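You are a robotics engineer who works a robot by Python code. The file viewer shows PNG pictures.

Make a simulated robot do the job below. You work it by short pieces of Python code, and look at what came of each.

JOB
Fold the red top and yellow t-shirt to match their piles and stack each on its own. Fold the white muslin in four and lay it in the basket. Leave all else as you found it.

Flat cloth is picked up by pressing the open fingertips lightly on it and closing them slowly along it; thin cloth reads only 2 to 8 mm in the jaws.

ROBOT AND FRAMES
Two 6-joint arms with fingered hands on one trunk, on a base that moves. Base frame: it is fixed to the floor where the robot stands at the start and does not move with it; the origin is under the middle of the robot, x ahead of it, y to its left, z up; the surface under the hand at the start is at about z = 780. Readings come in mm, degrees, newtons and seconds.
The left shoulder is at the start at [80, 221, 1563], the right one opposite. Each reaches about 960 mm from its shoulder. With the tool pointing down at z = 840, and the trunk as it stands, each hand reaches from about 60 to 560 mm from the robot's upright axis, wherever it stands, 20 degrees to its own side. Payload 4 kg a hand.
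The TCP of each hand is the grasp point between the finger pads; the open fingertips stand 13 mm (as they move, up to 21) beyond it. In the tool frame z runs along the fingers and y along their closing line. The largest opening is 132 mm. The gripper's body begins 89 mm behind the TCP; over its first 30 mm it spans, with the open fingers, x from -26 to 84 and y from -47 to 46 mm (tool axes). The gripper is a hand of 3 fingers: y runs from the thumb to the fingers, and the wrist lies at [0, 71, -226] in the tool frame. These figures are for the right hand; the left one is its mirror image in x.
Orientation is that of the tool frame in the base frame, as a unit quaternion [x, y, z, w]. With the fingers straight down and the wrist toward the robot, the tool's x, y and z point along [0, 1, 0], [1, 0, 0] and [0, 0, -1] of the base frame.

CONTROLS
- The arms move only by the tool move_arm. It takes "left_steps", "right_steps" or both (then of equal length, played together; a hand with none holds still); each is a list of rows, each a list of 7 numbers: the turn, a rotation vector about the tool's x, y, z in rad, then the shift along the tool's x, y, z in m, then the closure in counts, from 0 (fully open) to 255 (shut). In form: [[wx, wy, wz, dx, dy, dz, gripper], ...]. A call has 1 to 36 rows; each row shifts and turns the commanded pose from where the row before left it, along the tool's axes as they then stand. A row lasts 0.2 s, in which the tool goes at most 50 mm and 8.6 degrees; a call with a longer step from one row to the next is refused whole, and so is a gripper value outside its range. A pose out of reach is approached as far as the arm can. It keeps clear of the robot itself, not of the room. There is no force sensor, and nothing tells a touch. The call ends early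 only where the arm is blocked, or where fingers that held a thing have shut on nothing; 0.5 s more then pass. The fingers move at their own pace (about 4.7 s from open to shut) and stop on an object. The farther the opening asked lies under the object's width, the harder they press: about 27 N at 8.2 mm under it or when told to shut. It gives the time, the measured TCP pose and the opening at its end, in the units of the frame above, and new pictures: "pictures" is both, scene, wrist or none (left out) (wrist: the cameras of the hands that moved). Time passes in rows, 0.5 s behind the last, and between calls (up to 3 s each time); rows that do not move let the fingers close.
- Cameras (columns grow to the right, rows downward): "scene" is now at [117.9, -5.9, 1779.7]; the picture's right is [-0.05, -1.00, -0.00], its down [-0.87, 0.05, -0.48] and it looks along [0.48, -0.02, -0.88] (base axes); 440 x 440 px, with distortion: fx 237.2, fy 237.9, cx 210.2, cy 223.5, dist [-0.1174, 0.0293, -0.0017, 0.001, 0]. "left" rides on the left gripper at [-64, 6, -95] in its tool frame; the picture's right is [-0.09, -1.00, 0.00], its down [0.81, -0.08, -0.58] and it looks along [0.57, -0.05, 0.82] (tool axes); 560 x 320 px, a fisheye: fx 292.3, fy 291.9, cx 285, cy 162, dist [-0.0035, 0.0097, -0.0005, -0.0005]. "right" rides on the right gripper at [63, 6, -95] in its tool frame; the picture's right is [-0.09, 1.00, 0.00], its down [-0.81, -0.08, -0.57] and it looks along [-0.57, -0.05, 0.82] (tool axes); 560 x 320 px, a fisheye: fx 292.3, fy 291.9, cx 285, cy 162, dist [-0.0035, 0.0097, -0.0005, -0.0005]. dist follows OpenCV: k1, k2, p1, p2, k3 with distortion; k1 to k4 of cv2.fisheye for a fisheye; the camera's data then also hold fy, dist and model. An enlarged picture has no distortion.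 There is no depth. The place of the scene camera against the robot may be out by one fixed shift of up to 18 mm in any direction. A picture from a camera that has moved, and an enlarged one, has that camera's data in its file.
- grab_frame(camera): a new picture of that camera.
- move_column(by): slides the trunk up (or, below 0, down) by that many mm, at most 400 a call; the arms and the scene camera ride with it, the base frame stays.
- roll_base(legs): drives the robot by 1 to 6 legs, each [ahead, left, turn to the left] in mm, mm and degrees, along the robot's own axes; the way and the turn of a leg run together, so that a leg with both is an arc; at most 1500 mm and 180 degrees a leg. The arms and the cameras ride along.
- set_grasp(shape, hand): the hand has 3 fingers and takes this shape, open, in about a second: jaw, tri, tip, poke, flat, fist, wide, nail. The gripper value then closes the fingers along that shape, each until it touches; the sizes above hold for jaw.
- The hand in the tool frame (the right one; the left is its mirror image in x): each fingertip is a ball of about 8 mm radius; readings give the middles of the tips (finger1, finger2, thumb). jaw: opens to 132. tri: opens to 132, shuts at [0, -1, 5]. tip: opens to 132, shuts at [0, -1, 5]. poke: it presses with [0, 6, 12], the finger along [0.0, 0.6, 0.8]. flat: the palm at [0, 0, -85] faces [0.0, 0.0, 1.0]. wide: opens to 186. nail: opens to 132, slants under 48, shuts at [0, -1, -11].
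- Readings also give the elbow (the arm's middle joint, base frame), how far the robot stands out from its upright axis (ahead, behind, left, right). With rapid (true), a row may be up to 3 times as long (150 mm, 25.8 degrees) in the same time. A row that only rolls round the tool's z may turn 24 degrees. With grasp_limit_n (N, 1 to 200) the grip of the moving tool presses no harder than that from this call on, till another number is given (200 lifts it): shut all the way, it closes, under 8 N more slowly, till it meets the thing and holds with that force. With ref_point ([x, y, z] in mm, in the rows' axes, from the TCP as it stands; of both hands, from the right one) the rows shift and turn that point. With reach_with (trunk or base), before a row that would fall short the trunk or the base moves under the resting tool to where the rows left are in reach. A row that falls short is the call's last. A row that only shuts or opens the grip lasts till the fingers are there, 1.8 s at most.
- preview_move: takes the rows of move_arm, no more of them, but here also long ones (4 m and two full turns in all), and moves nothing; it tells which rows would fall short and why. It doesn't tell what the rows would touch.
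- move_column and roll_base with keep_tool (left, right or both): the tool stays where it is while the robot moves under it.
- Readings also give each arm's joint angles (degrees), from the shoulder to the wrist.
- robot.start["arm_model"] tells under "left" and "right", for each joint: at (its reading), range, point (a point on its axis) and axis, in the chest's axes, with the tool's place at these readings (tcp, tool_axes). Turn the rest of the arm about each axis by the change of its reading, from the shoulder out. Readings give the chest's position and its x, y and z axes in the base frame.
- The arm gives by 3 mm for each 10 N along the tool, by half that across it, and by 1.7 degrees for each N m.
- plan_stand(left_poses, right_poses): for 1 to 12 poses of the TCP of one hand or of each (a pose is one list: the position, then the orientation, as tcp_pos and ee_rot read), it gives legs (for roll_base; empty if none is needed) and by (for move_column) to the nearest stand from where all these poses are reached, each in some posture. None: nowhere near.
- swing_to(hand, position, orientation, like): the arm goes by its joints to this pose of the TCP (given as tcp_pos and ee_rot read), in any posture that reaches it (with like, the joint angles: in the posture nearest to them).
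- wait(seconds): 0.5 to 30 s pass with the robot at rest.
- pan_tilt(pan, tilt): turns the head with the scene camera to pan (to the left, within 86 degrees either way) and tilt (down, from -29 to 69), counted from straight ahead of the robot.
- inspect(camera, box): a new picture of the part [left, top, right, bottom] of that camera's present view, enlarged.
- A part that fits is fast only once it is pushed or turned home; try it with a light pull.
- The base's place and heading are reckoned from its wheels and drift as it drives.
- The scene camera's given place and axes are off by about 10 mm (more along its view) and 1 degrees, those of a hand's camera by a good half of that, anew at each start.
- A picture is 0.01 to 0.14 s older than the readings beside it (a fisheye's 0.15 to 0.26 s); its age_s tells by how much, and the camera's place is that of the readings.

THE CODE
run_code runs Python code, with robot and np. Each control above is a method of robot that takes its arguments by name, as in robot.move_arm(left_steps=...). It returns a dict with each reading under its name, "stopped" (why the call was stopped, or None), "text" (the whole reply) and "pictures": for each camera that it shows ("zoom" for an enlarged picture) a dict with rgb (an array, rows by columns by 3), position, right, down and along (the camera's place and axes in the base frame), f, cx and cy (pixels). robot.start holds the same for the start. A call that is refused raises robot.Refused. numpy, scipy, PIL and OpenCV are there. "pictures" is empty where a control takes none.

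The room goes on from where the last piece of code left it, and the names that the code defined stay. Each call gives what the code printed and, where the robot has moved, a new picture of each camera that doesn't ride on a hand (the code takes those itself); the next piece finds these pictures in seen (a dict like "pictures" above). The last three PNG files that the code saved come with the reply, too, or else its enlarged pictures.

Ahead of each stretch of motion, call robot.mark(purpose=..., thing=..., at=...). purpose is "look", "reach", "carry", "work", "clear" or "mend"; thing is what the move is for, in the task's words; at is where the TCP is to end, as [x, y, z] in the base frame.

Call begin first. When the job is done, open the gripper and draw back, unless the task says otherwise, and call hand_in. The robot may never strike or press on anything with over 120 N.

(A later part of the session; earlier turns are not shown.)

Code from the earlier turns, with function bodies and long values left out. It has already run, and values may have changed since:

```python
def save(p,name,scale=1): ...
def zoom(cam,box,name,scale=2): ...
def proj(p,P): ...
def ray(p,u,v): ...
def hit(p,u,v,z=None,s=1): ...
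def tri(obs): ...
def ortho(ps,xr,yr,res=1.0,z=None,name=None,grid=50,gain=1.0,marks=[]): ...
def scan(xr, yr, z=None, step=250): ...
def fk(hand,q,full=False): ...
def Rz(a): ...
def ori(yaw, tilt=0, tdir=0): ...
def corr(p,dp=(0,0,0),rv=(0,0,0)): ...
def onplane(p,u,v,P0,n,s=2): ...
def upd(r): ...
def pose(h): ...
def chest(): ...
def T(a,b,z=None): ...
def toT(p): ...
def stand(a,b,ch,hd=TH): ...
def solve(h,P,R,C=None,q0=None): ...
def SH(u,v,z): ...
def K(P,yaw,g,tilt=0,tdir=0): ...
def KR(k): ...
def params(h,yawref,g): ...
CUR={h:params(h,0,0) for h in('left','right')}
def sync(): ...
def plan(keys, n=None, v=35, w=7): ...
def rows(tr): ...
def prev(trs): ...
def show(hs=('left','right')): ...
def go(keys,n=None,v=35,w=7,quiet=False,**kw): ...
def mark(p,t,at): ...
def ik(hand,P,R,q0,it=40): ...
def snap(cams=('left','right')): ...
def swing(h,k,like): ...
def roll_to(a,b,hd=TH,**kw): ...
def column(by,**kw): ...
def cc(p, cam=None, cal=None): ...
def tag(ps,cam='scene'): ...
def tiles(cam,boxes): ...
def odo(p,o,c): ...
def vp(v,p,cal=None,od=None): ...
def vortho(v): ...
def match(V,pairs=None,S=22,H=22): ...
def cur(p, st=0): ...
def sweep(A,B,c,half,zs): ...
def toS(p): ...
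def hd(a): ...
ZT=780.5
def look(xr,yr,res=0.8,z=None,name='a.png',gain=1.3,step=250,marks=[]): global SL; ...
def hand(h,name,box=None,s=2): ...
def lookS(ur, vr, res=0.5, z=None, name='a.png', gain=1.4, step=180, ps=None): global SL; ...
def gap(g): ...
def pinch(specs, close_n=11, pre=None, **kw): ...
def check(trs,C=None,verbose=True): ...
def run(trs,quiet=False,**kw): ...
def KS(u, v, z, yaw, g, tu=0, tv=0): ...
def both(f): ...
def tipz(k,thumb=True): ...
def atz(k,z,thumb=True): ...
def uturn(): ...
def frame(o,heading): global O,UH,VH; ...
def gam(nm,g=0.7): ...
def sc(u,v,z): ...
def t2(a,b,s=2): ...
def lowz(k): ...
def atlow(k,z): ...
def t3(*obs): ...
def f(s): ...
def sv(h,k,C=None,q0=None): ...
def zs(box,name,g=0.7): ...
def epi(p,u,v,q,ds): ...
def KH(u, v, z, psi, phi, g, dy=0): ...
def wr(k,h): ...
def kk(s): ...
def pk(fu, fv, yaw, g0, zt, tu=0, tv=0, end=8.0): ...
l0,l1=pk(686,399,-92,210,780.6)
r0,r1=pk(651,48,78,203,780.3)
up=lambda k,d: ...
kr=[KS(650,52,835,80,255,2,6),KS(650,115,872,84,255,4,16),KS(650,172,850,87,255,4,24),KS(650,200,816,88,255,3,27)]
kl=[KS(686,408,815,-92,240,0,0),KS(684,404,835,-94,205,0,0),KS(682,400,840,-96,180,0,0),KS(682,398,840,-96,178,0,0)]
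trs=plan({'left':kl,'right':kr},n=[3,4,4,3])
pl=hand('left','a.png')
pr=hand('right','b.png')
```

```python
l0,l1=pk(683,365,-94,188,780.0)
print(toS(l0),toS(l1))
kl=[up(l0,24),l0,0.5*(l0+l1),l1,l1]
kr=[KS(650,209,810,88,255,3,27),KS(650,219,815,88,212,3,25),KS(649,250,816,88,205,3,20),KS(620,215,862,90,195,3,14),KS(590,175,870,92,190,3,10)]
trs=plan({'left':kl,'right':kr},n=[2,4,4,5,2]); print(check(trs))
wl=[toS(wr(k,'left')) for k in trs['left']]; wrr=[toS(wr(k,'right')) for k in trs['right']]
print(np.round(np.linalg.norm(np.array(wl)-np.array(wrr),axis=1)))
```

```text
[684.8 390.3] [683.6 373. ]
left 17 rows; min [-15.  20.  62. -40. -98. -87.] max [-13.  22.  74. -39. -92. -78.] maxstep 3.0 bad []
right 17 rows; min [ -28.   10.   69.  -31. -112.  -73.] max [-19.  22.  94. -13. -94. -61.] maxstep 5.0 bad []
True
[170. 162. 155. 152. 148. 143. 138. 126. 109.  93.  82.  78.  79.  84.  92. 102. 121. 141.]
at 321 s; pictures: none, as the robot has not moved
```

```python
kr=[KS(650,209,811,88,255,3,30),KS(650,219,817,88,212,3,32),KS(649,248,817,88,205,3,35)]
mark('work','yellow t-shirt',kr[-1])
trs=plan({'right':kr},n=[2,4,3]); print(check(trs)); run(trs,quiet=True)
kl=[up(l0,24),l0,0.5*(l0+l1),l1,l1]
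kr=[KS(635,232,852,90,198,3,32),KS(560,160,875,94,190,5,20),KS(480,105,865,98,184,6,8),KS(425,84,842,100,182,6,0),KS(425,84,842,100,182,6,0)]
trs=plan({'left':kl,'right':kr},n=[2,4,4,5,2]); print(check(trs))
wl=[toS(wr(k,'left')) for k in trs['left']]; wrr=[toS(wr(k,'right')) for k in trs['right']]
print(np.round(np.linalg.norm(np.array(wl)-np.array(wrr),axis=1)))
mark('reach','yellow t-shirt',l1)
run(trs)
pl=hand('left','a.png'); gam('a.png'); pr=hand('right','b.png'); gam('b.png')
lookS((320,900),(-80,500),res=0.6,name='c.png',z=ZT+6)
```

```text
right 9 rows; min [-21.  16.  74. -13. -95. -69.] max [-19.  17.  76.  -5. -91. -66.] maxstep 1.0 bad []
True
left 17 rows; min [-15.  20.  62. -40. -98. -87.] max [-13.  22.  74. -39. -92. -78.] maxstep 3.0 bad []
right 17 rows; min [ -37.  -19.   74.  -41. -109.  -77.] max [-21.  17. 118.  -5. -91. -66.] maxstep 6.0 bad []
True
[155. 154. 158. 169. 185. 205. 224. 241. 258. 274. 287. 297. 308. 317. 323. 325. 325. 325.]
left pos [725.4, 281.5, 793.6] cmd [ 725.9  281.8  792.4 -101.4    0.     0.   255. ] w 13.1 tips [[-12.4, 8.5, 2.7], [11.6, 8.4, 2.0], [0.2, -7.0, -0.8]] q [-15.5, 21.7, 0.0, 63.7, -39.2, -93.8, -78.0]
right pos [431.7, 28.0, 841.2] cmd [432.3  28.6 842.   92.6   6.   -0.8 182. ] w 35.9 tips [[13.0, 26.8, 5.0], [-11.8, 25.7, 6.0], [-0.2, -27.7, 4.1]] q [-37.4, -19.4, 0.0, 117.6, -41.1, -109.3, -70.8]
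base [125.5, 200.3, -7.4] chest [133.1, 203.2, 1420.2] t 327.2
at 327 s; pictures: scene, a.png, b.png, c.png
```

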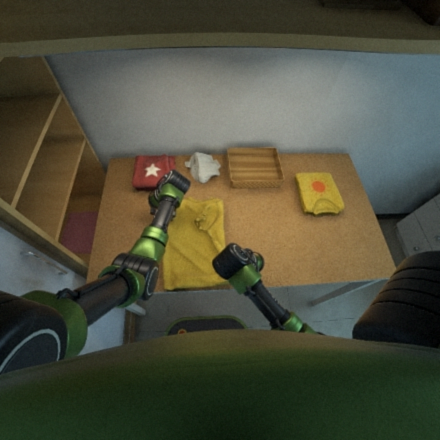

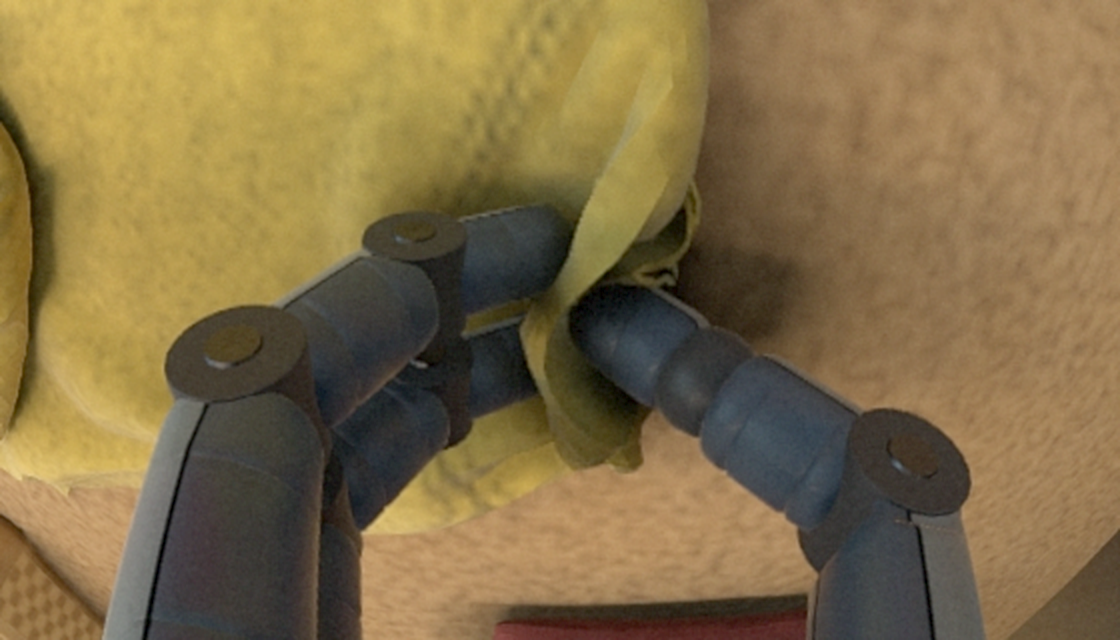

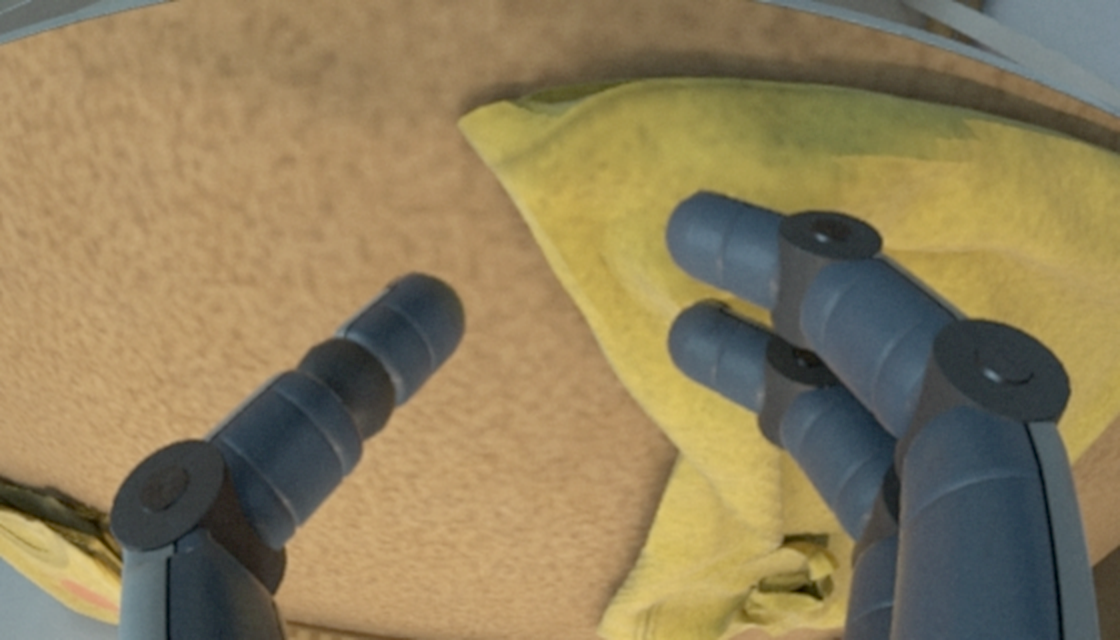

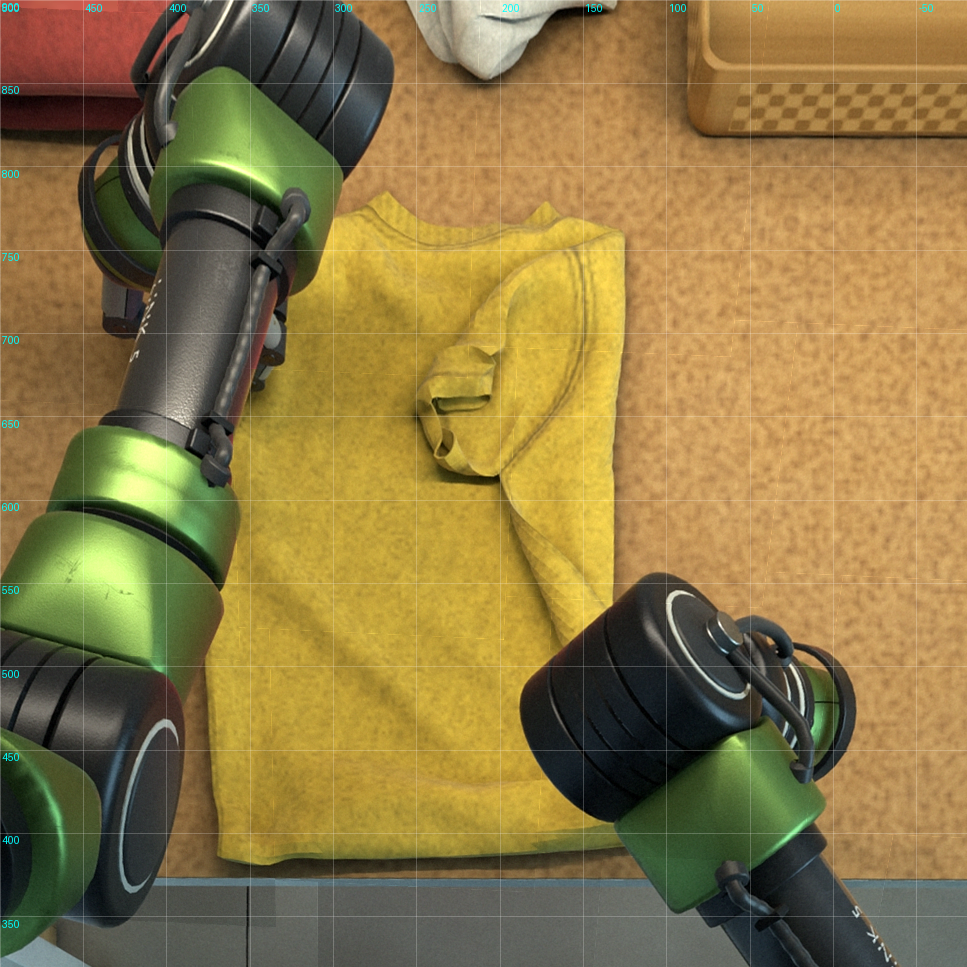

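```python
print([toS(hit(pr,u,v,786,2)).tolist() for u,v in [(458,123),(497,177),(530,232),(575,305),(620,83),(720,77)]])
r0,r1=pk(414,118,103,192,780.0,2,0)
print(toS(r0),toS(r1),tipz(r0,False))
kr=[up(r0,22),r0,0.5*(r0+r1),r1,r1]
kl=[KS(684,366,828,-93,255,2,-6),KS(684,322,850,-92,255,3,-14),KS(684,275,842,-91,255,3,-22),KS(684,250,816,-91,255,3,-26),KS(684,247,813,-91,255,3,-27)]
trs=plan({'left':kl,'right':kr},n=[3,3,4,5,2]); print(check(trs))
d=np.array([toS(r0)])[0]; yw=np.radians(103); print('thumb',d-(gap(192)/2+8)*np.array([np.cos(yw),np.sin(yw)]))
```

```text
[[412.7, 56.0], [427.3, 65.7], [443.6, 74.7], [468.4, 88.7], [400.1, 94.0], [395.8, 117.3]]
[419.5  94.3] [415.8 110.2] 778.4107917001505
left 17 rows; min [-18.  19.  62. -39. -99. -81.] max [-14.  23.  78. -13. -91. -72.] maxstep 4.0 bad []
right 17 rows; min [ -41.  -19.  107.  -41. -109.  -73.] max [ -37.  -16.  117.  -38. -105.  -68.] maxstep 2.0 bad []
True
thumb [424.96763386  70.61707584]
at 327 s; pictures: none, as the robot has not moved
```

```python
r0,r1=pk(421,119,103,192,780.0,2,2)
print(toS(r0),toS(r1),tipz(r0,False))
kr=[up(r0,22),r0,0.5*(r0+r1),r1,r1]
trs=plan({'left':kl,'right':kr},n=[3,3,4,5,2]); print(check(trs))
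mark('work','yellow t-shirt',kl[-1])
run(trs)
pl=hand('left','a.png'); gam('a.png'); pr=hand('right','b.png'); gam('b.png')
lookS((320,900),(-80,500),res=0.6,name='c.png',z=ZT+6)
```

```text
[426.5  95.3] [422.8 111.2] 779.9699588651756
left 17 rows; min [-18.  19.  62. -39. -99. -81.] max [-14.  23.  78. -13. -91. -72.] maxstep 4.0 bad []
right 17 rows; min [ -39.  -19.  107.  -41. -109.  -74.] max [ -35.  -16.  117.  -36. -103.  -69.] maxstep 2.0 bad []
True
left pos [709.7, 155.8, 813.2] cmd [710.1 156.8 813.  -98.4  -0.5 -27.2 255. ] w 10.4 tips [[-11.8, 8.5, 4.5], [11.6, 8.0, 2.7], [-0.8, -5.8, 0.4]] q [-17.5, 20.3, 0.0, 70.2, -13.3, -91.0, -72.4]
right pos [433.7, 54.9, 793.0] cmd [433.6  55.8 792.6  95.6   2.2   1.7 255. ] w 11.6 tips [[11.1, 7.8, 1.6], [-12.0, 7.0, 3.4], [0.3, -4.3, -0.7]] q [-39.2, -16.1, 0.0, 107.6, -36.6, -105.2, -68.6]
base [125.4, 200.3, -7.4] chest [133.1, 202.8, 1420.2] t 331.2
at 331 s; pictures: scene, a.png, b.png, c.png
```

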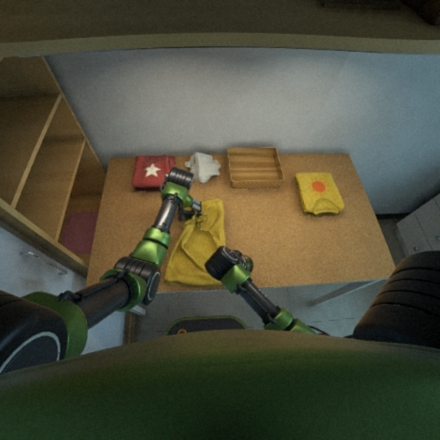

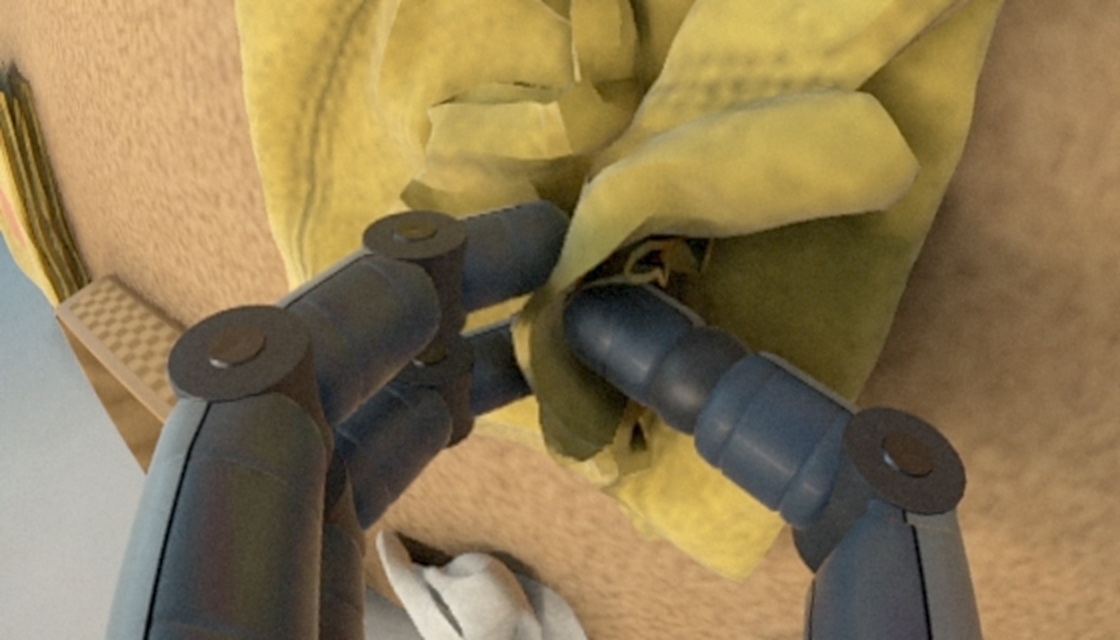

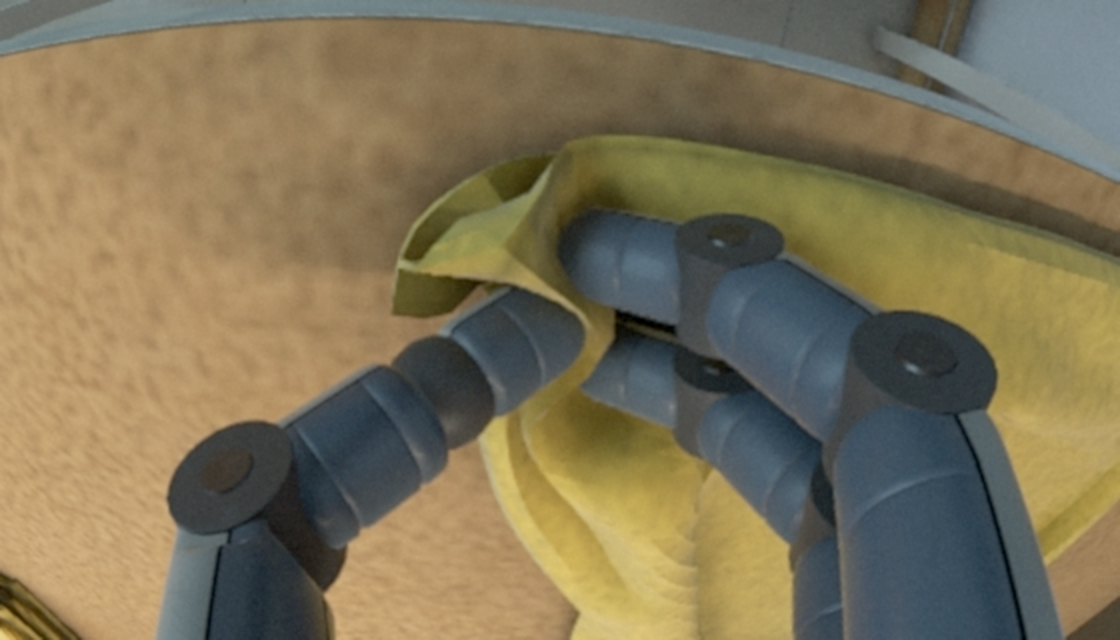

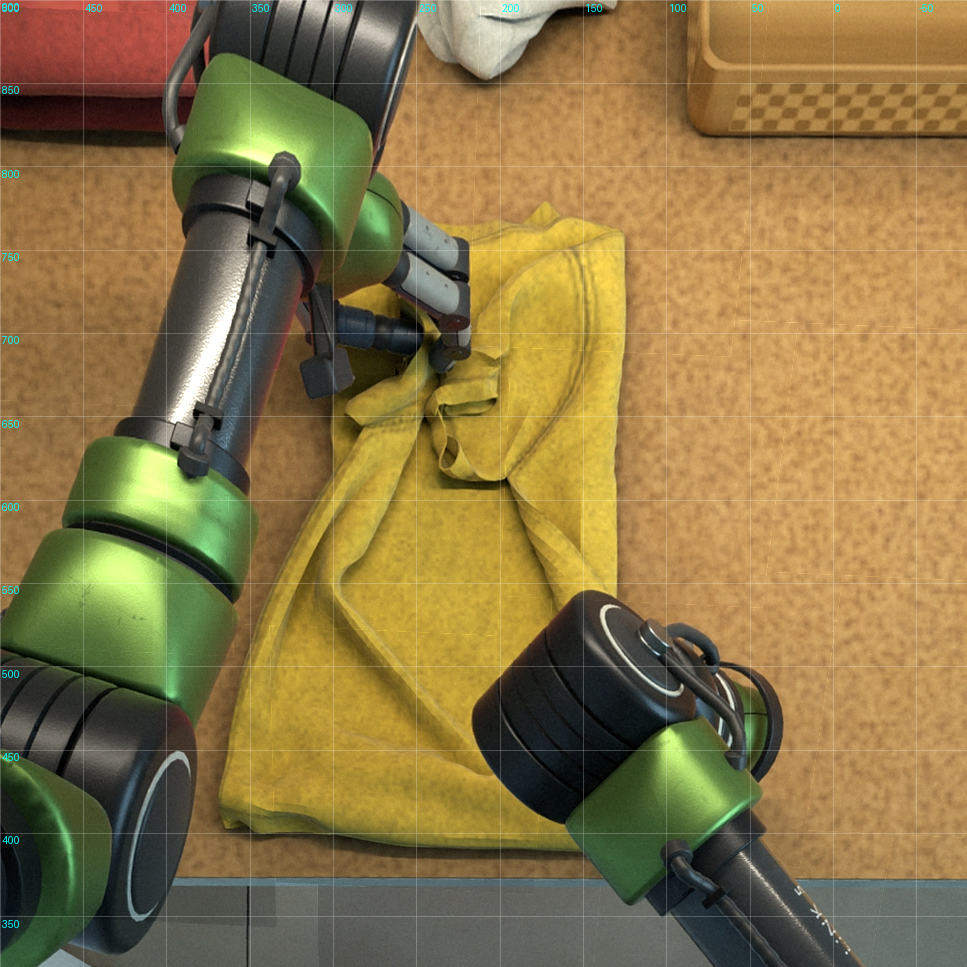

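```python
print([toS(hit(pl,u,v,792,2)).tolist() for u,v in [(740,581),(785,530),(865,385),(975,100),(862,90),(1000,0)]])
kr=[KS(416,106,825,101,255,6,0),KS(408,116,850,99,255,9,0),KS(405,145,842,97,255,9,2),KS(405,160,808,96,255,6,4)]
trs=plan({'right':kr},n=[2,2,3,3]); print(check(trs))
mark('work','yellow t-shirt',kr[-1])
run(trs)
pr=hand('right','b.png'); gam('b.png')
lookS((320,900),(-80,500),res=0.6,name='c.png',z=ZT+6)
```

```text
[[778.2, 301.7], [745.5, 304.7], [690.8, 303.7], [629.6, 302.2], [634.5, 283.6], [612.5, 301.7]]
right 10 rows; min [ -49.  -19.  107.  -41. -115.  -69.] max [ -39.  -14.  118.  -33. -105.  -54.] maxstep 4.0 bad [(4, 0, 118, -115, -63), (5, 3, 117, -115, -61), (6, 4, 117, -115, -59), (7, 5, 116, -115, -57), (8, 2, 113, -115, -55), (9, 0, 111, -114, -54)]
False
right hand would fall short: row 5 (row 5: joint 5 at its end (1 is at the shoulder); short by 5.0 mm and 1.0 degrees; another posture of the arm reaches the last pose; with reach_with the robot looks for a place from which the rows are in reach)
right fingertips at the last pose, as now bent (base frame): [[410.0, 115.0, 804.0], [434.0, 113.0, 806.0], [421.0, 102.0, 808.0]]
Traceback (most recent call last):
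  File "code128", line 5, in <module>
    run(trs)
    ~~~^^^^^
  File "code31", line 16, in run
    if 'every row is in reach' not in r['text']: print(r['text']); raise Exception('preview: out of reach')
                                                                   ^^^^^^^^^^^^^^^^^^^^^^^^^^^^^^^^^^^^^^^^
Exception: preview: out of reach
at 331 s; pictures: scene
```

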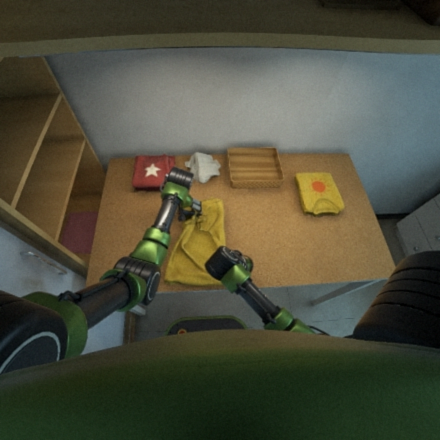

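```python
kr=[KS(416,106,825,103,255,7,2),KS(408,116,850,102,255,12,5),KS(405,145,842,101,255,12,8),KS(405,160,808,100,255,8,10)]
trs=plan({'right':kr},n=[2,2,3,3]); print(check(trs))
mark('work','yellow t-shirt',kr[-1])
run(trs)
pr=hand('right','b.png'); gam('b.png')
lookS((320,900),(-80,500),res=0.6,name='c.png',z=ZT+6)
```

```text
right 10 rows; min [ -49.  -23.  107.  -40. -108.  -69.] max [ -39.  -16.  121.  -31. -105.  -55.] maxstep 4.0 bad []
True
right pos [421.0, 105.9, 807.5] cmd [422.2 106.5 808.   92.6   9.2   8.9 255. ] w 11.2 tips [[11.1, 7.8, 1.6], [-12.0, 7.0, 3.4], [0.3, -4.3, -0.7]] q [-47.8, -18.8, 0.0, 112.7, -31.3, -105.5, -54.3]
base [125.5, 200.3, -7.4] chest [133.3, 203.1, 1420.2] t 333.7
at 334 s; pictures: scene, b.png, c.png
```

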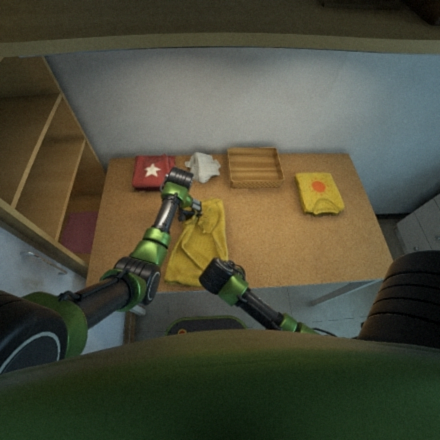

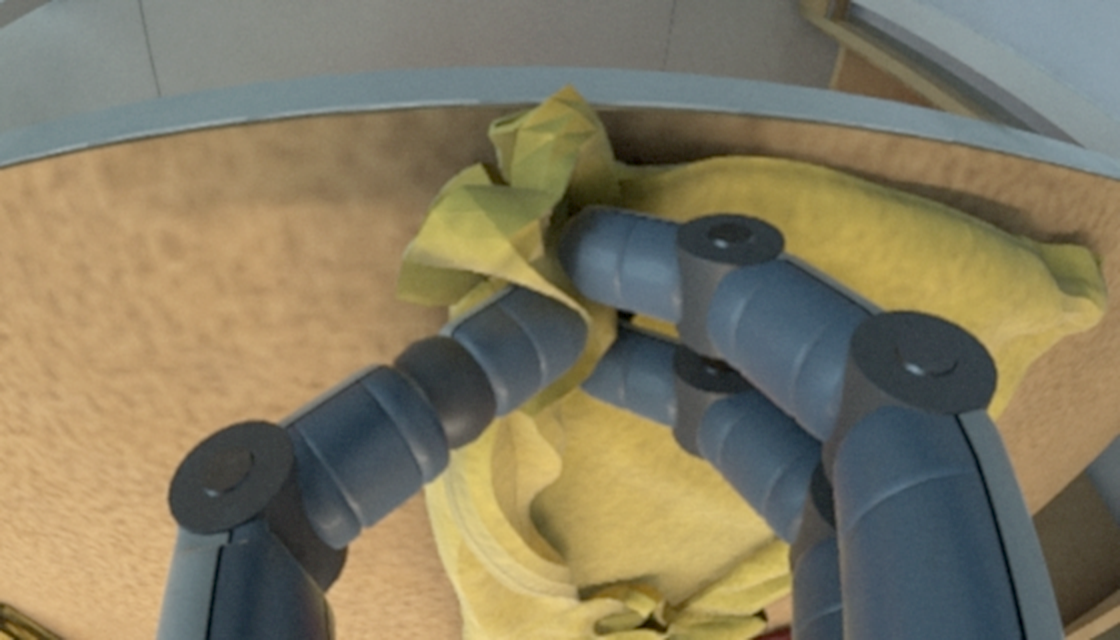

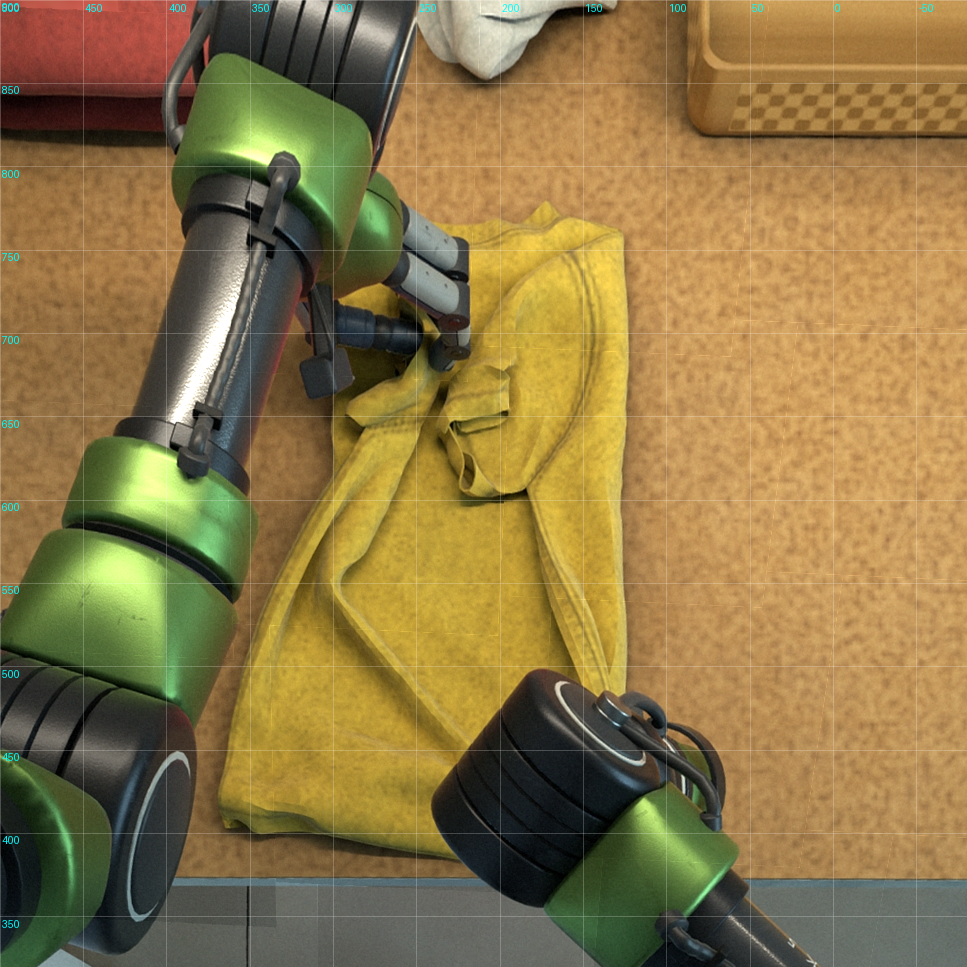

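```python
show()
zr=hand('right','a.png',box=[190,180,340,319]); gam('a.png',0.85)
zr2=hand('right','b.png',box=[185,30,345,190]); gam('b.png',0.7)
zS=zs([170,195,240,265],'c.png',0.85)
for u,v in [(450,310),(427,485),(465,610),(570,87),(620,170),(400,297),(490,130)]: print((u,v),[toS(hit(pr,u,v,z,2)).tolist() for z in (788,800,812)])
```

```text
left pos [709.8, 156.0, 813.2] cmd [710.1 156.8 813.  -98.4  -0.5 -27.2 255. ] w 10.4 tips [[-11.8, 8.5, 4.5], [11.6, 8.0, 2.7], [-0.8, -5.8, 0.4]] q [-17.4, 20.3, 0.0, 70.2, -13.3, -91.0, -72.4]
right pos [421.0, 105.9, 807.5] cmd [422.2 106.5 808.   92.6   9.2   8.9 255. ] w 11.2 tips [[11.1, 7.8, 1.6], [-12.0, 7.0, 3.4], [0.3, -4.3, -0.7]] q [-47.8, -18.8, 0.0, 112.7, -31.3, -105.5, -54.3]
base [125.5, 200.3, -7.4] chest [133.3, 203.1, 1420.2] t 333.7
(450, 310) [[419.3, 138.3], [408.3, 138.7], [397.4, 139.1]]
(427, 485) [[491.0, 125.9], [470.7, 128.0], [450.5, 130.0]]
(465, 610) [[615.5, 129.0], [579.1, 130.7], [542.7, 132.3]]
(570, 87) [[369.8, 160.2], [365.2, 157.8], [360.7, 155.4]]
(620, 170) [[386.2, 171.0], [379.4, 167.3], [372.8, 163.5]]
(400, 297) [[414.9, 128.0], [404.5, 129.8], [394.0, 131.5]]
(490, 130) [[377.8, 146.9], [372.3, 146.3], [366.6, 145.6]]
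at 334 s; pictures: a.png, b.png, c.png
```

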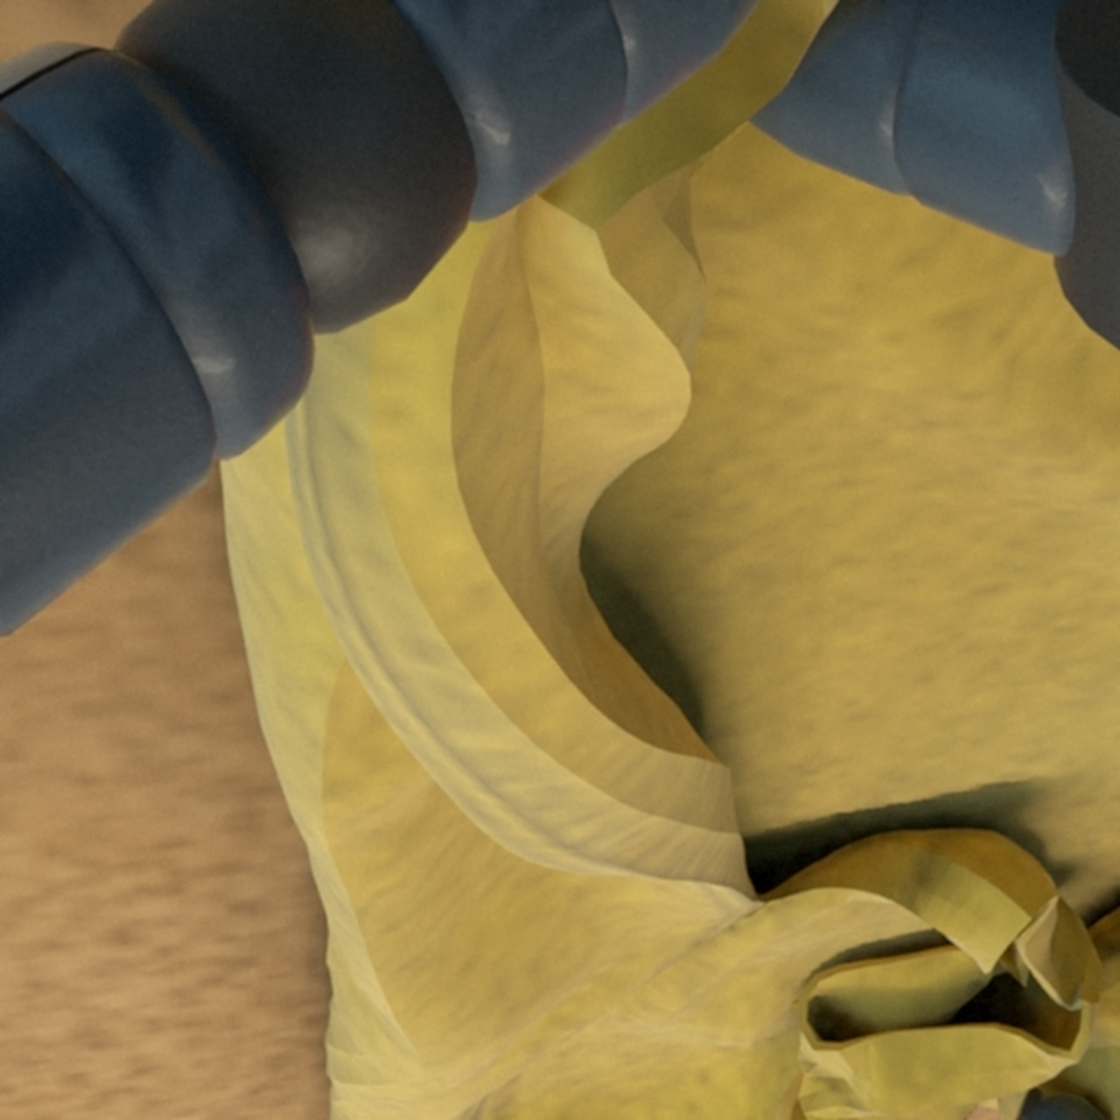

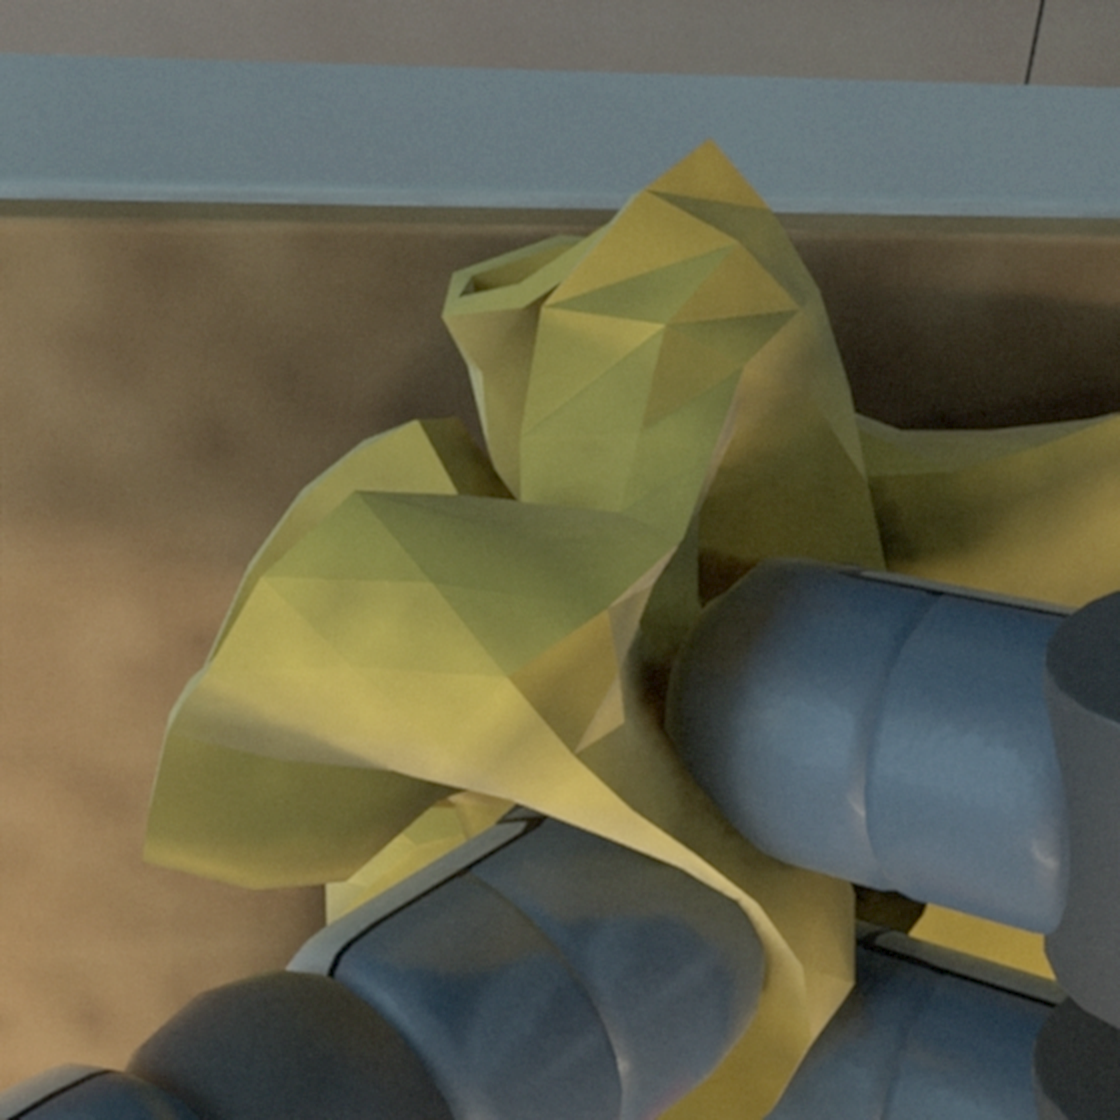

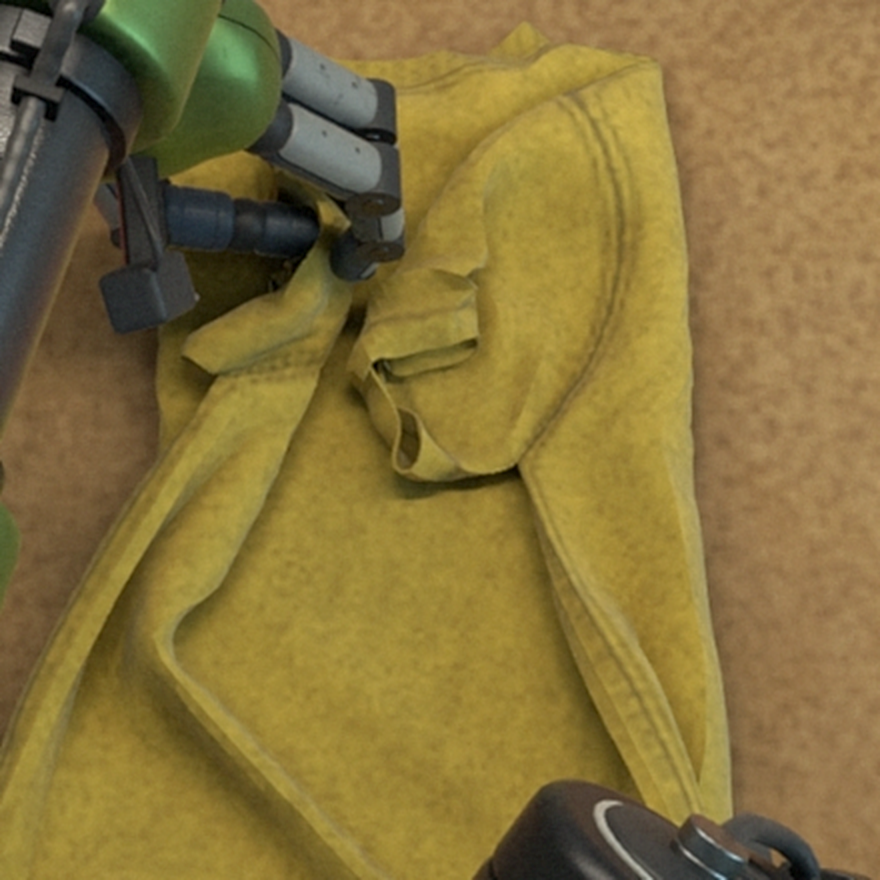

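```python
r_=KS(405,168,810,99,255,8,27)
kl=[KS(683,243,815,-91,212,3,-26),KS(680,236,818,-91,200,3,-25),KS(668,256,862,-92,198,3,-22),KS(540,335,880,-98,200,6,-8),KS(432,362,842,-102,203,7,-2)]
c=CUR['right']; kr=[c+(r_-c)*t for t in (0.0,0.1,0.35,0.85,1)]
trs=plan({'left':kl,'right':kr},n=[4,2,2,5,5]); print(check(trs))
print(np.round([np.linalg.norm(wr(a,'left')-wr(b,'right')) for a,b in zip(trs['left'],trs['right'])]))
mark('reach','yellow t-shirt',SH(425,358,793))
run(trs)
pl=hand('left','a.png'); gam('a.png'); pr=hand('right','b.png'); gam('b.png')
lookS((320,900),(-80,500),res=0.6,name='c.png',z=ZT+6)
```

```text
left 18 rows; min [ -34.  -20.   69.  -40. -108.  -83.] max [-17.  22. 118. -13. -91. -71.] maxstep 7.0 bad []
right 18 rows; min [ -47.  -24.  112.  -31. -105.  -59.] max [-36. -18. 117. -18. -89. -55.] maxstep 2.0 bad []
True
[325. 324. 323. 323. 321. 320. 317. 317. 316. 306. 286. 264. 243. 226. 212. 198. 186. 179. 176.]
left pos [474.6, 304.1, 841.9] cmd [ 475.   303.3  842.  -109.4    6.7   -2.9  203. ] w 25.8 tips [[-12.2, 21.2, 5.0], [12.4, 21.1, 5.3], [-0.2, -22.6, 4.4]] q [-34.1, -20.8, 0.0, 118.8, -40.5, -104.6, -73.4]
right pos [422.1, 113.5, 808.7] cmd [423.3 114.4 810.   91.6  11.4  25.7 255. ] w 11.0 tips [[11.1, 7.8, 1.6], [-12.0, 7.0, 3.4], [0.3, -4.3, -0.7]] q [-36.7, -24.9, 0.0, 116.9, -18.4, -89.4, -58.4]
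base [125.5, 200.3, -7.4] chest [131.8, 203.4, 1420.2] t 338.3
at 338 s; pictures: scene, a.png, b.png, c.png
```

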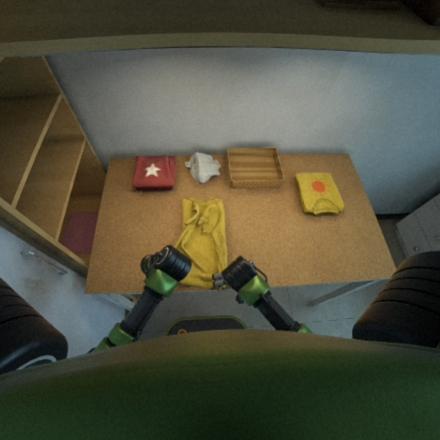

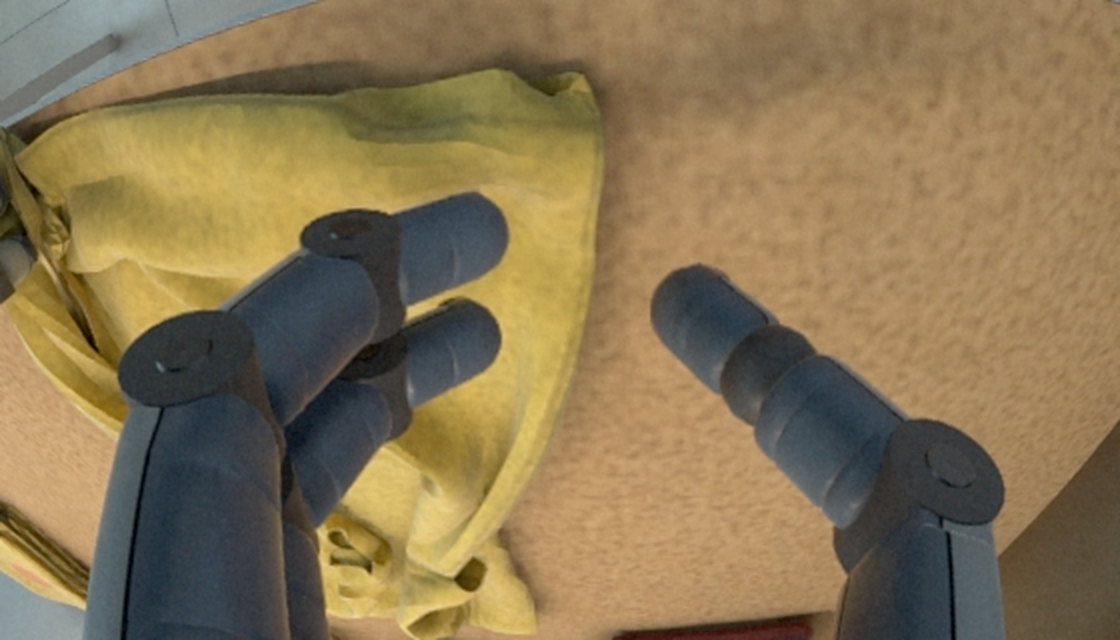

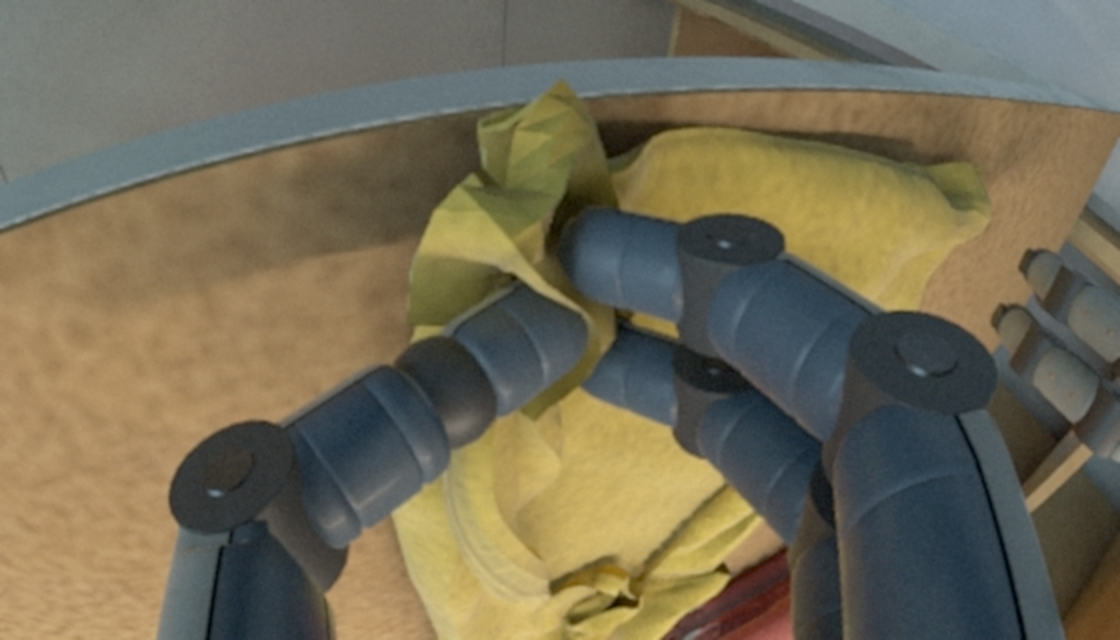

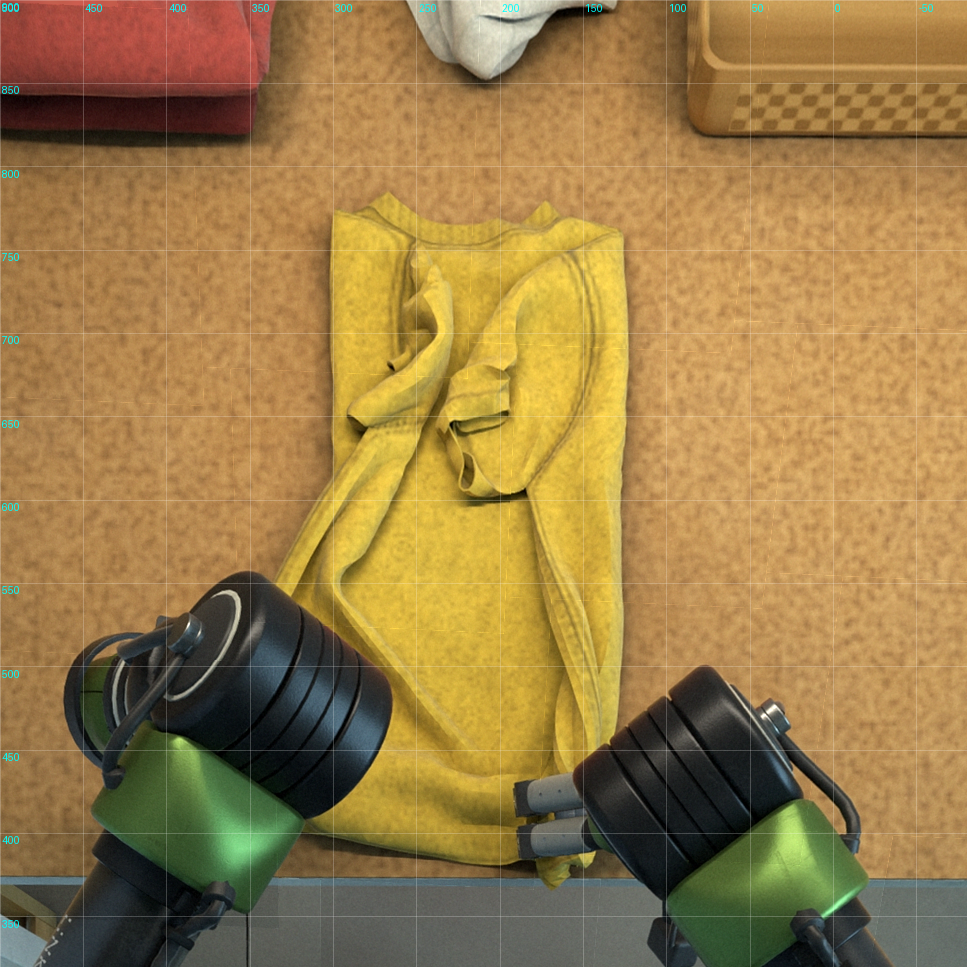

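```python
print([[toS(hit(pl,u,v,z,2)).tolist() for z in (785,793)] for u,v in [(583,73),(602,130),(600,185),(597,240),(500,70),(400,87)]])
l0,l1=pk(420,326,-100,212,779.8,2,-3)
d=toS(l0); yw=np.radians(-100); print('thumb',d-(gap(212)/2+8)*np.array([np.cos(yw),np.sin(yw)]),tipz(l0,False))
print(np.linalg.norm(wr(l1,'left')-wr(CUR['right'],'right')))
```

```text
[[[403.4, 366.9], [400.8, 367.1]], [[419.1, 370.2], [415.6, 370.1]], [[435.2, 368.3], [430.7, 368.4]], [[453.0, 366.1], [447.5, 366.4]], [[400.3, 347.2], [397.8, 348.5]], [[400.6, 321.5], [398.1, 324.4]]]
thumb [426.62178749 363.63879302] 780.2200465266872
153.6066509639567
at 338 s; pictures: none, as the robot has not moved
```

```python
l0,l1=pk(421,329,-100,212,779.8,2,-3)
trs=plan({'left':[up(l0,20),l0,l1,l1]},n=[2,3,8,2]); print(check(trs))
mark('reach','yellow t-shirt',l1)
run(trs)
pl=hand('left','a.png'); gam('a.png')
```

```text
left 15 rows; min [ -36.  -20.  108.  -40. -106.  -74.] max [ -34.  -16.  118.  -35. -104.  -68.] maxstep 3.0 bad []
True
left pos [461.5, 280.0, 793.4] cmd [ 462.3  279.7  792.6 -107.4    1.6   -3.2  255. ] w 10.3 tips [[-11.4, 5.5, 2.3], [11.6, 5.4, 1.9], [-0.2, -3.8, -1.2]] q [-36.5, -17.2, 0.0, 108.7, -35.6, -104.8, -68.1]
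base [125.5, 200.3, -7.4] chest [131.6, 203.6, 1420.2] t 342.0
at 342 s; pictures: scene, a.png
```

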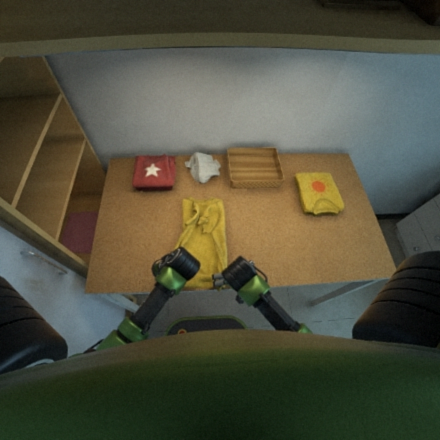

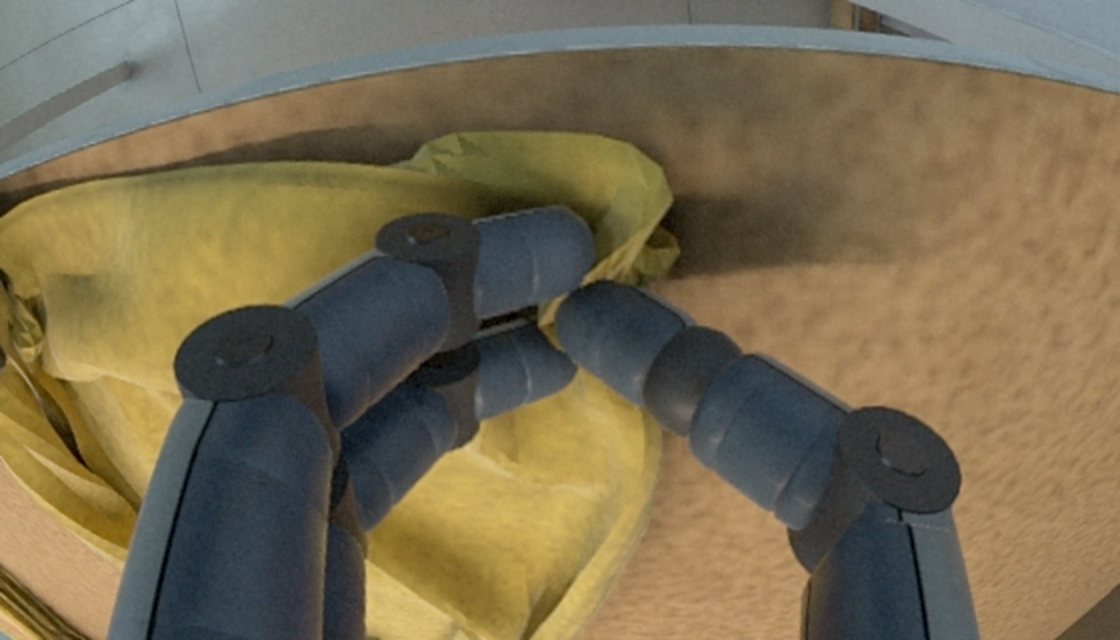

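```python
kl=[KS(412,338,820,-101,255,5,-5),KS(397,325,856,-101,255,11,-12),KS(397,288,848,-100,255,11,-20),KS(401,266,812,-99,255,8,-27)]
trs=plan({'left':kl},n=[3,3,3,3]); print(check(trs))
print(np.round([np.linalg.norm(wr(a,'left')-wr(CUR['right'],'right')) for a in trs['left']]))
mark('work','yellow t-shirt',kl[-1])
run(trs)
pl=hand('left','a.png'); gam('a.png'); pr=hand('right','b.png'); gam('b.png')
lookS((320,900),(-80,500),res=0.6,name='c.png',z=ZT+6)
```

```text
left 12 rows; min [ -41.  -27.  108.  -36. -105.  -68.] max [-36. -16. 126. -18. -90. -57.] maxstep 4.0 bad []
True
[157. 157. 158. 161. 166. 174. 182. 183. 179. 176. 175. 176. 177.]
left pos [431.4, 212.0, 812.3] cmd [ 431.9  212.1  812.  -106.4    4.5  -27.8  255. ] w 9.9 tips [[-11.4, 5.5, 2.3], [11.6, 5.4, 1.9], [-0.2, -3.8, -1.2]] q [-37.8, -25.2, 0.0, 117.6, -18.2, -90.0, -57.1]
base [125.5, 200.3, -7.4] chest [131.7, 203.5, 1420.2] t 344.9
at 345 s; pictures: scene, a.png, b.png, c.png
```

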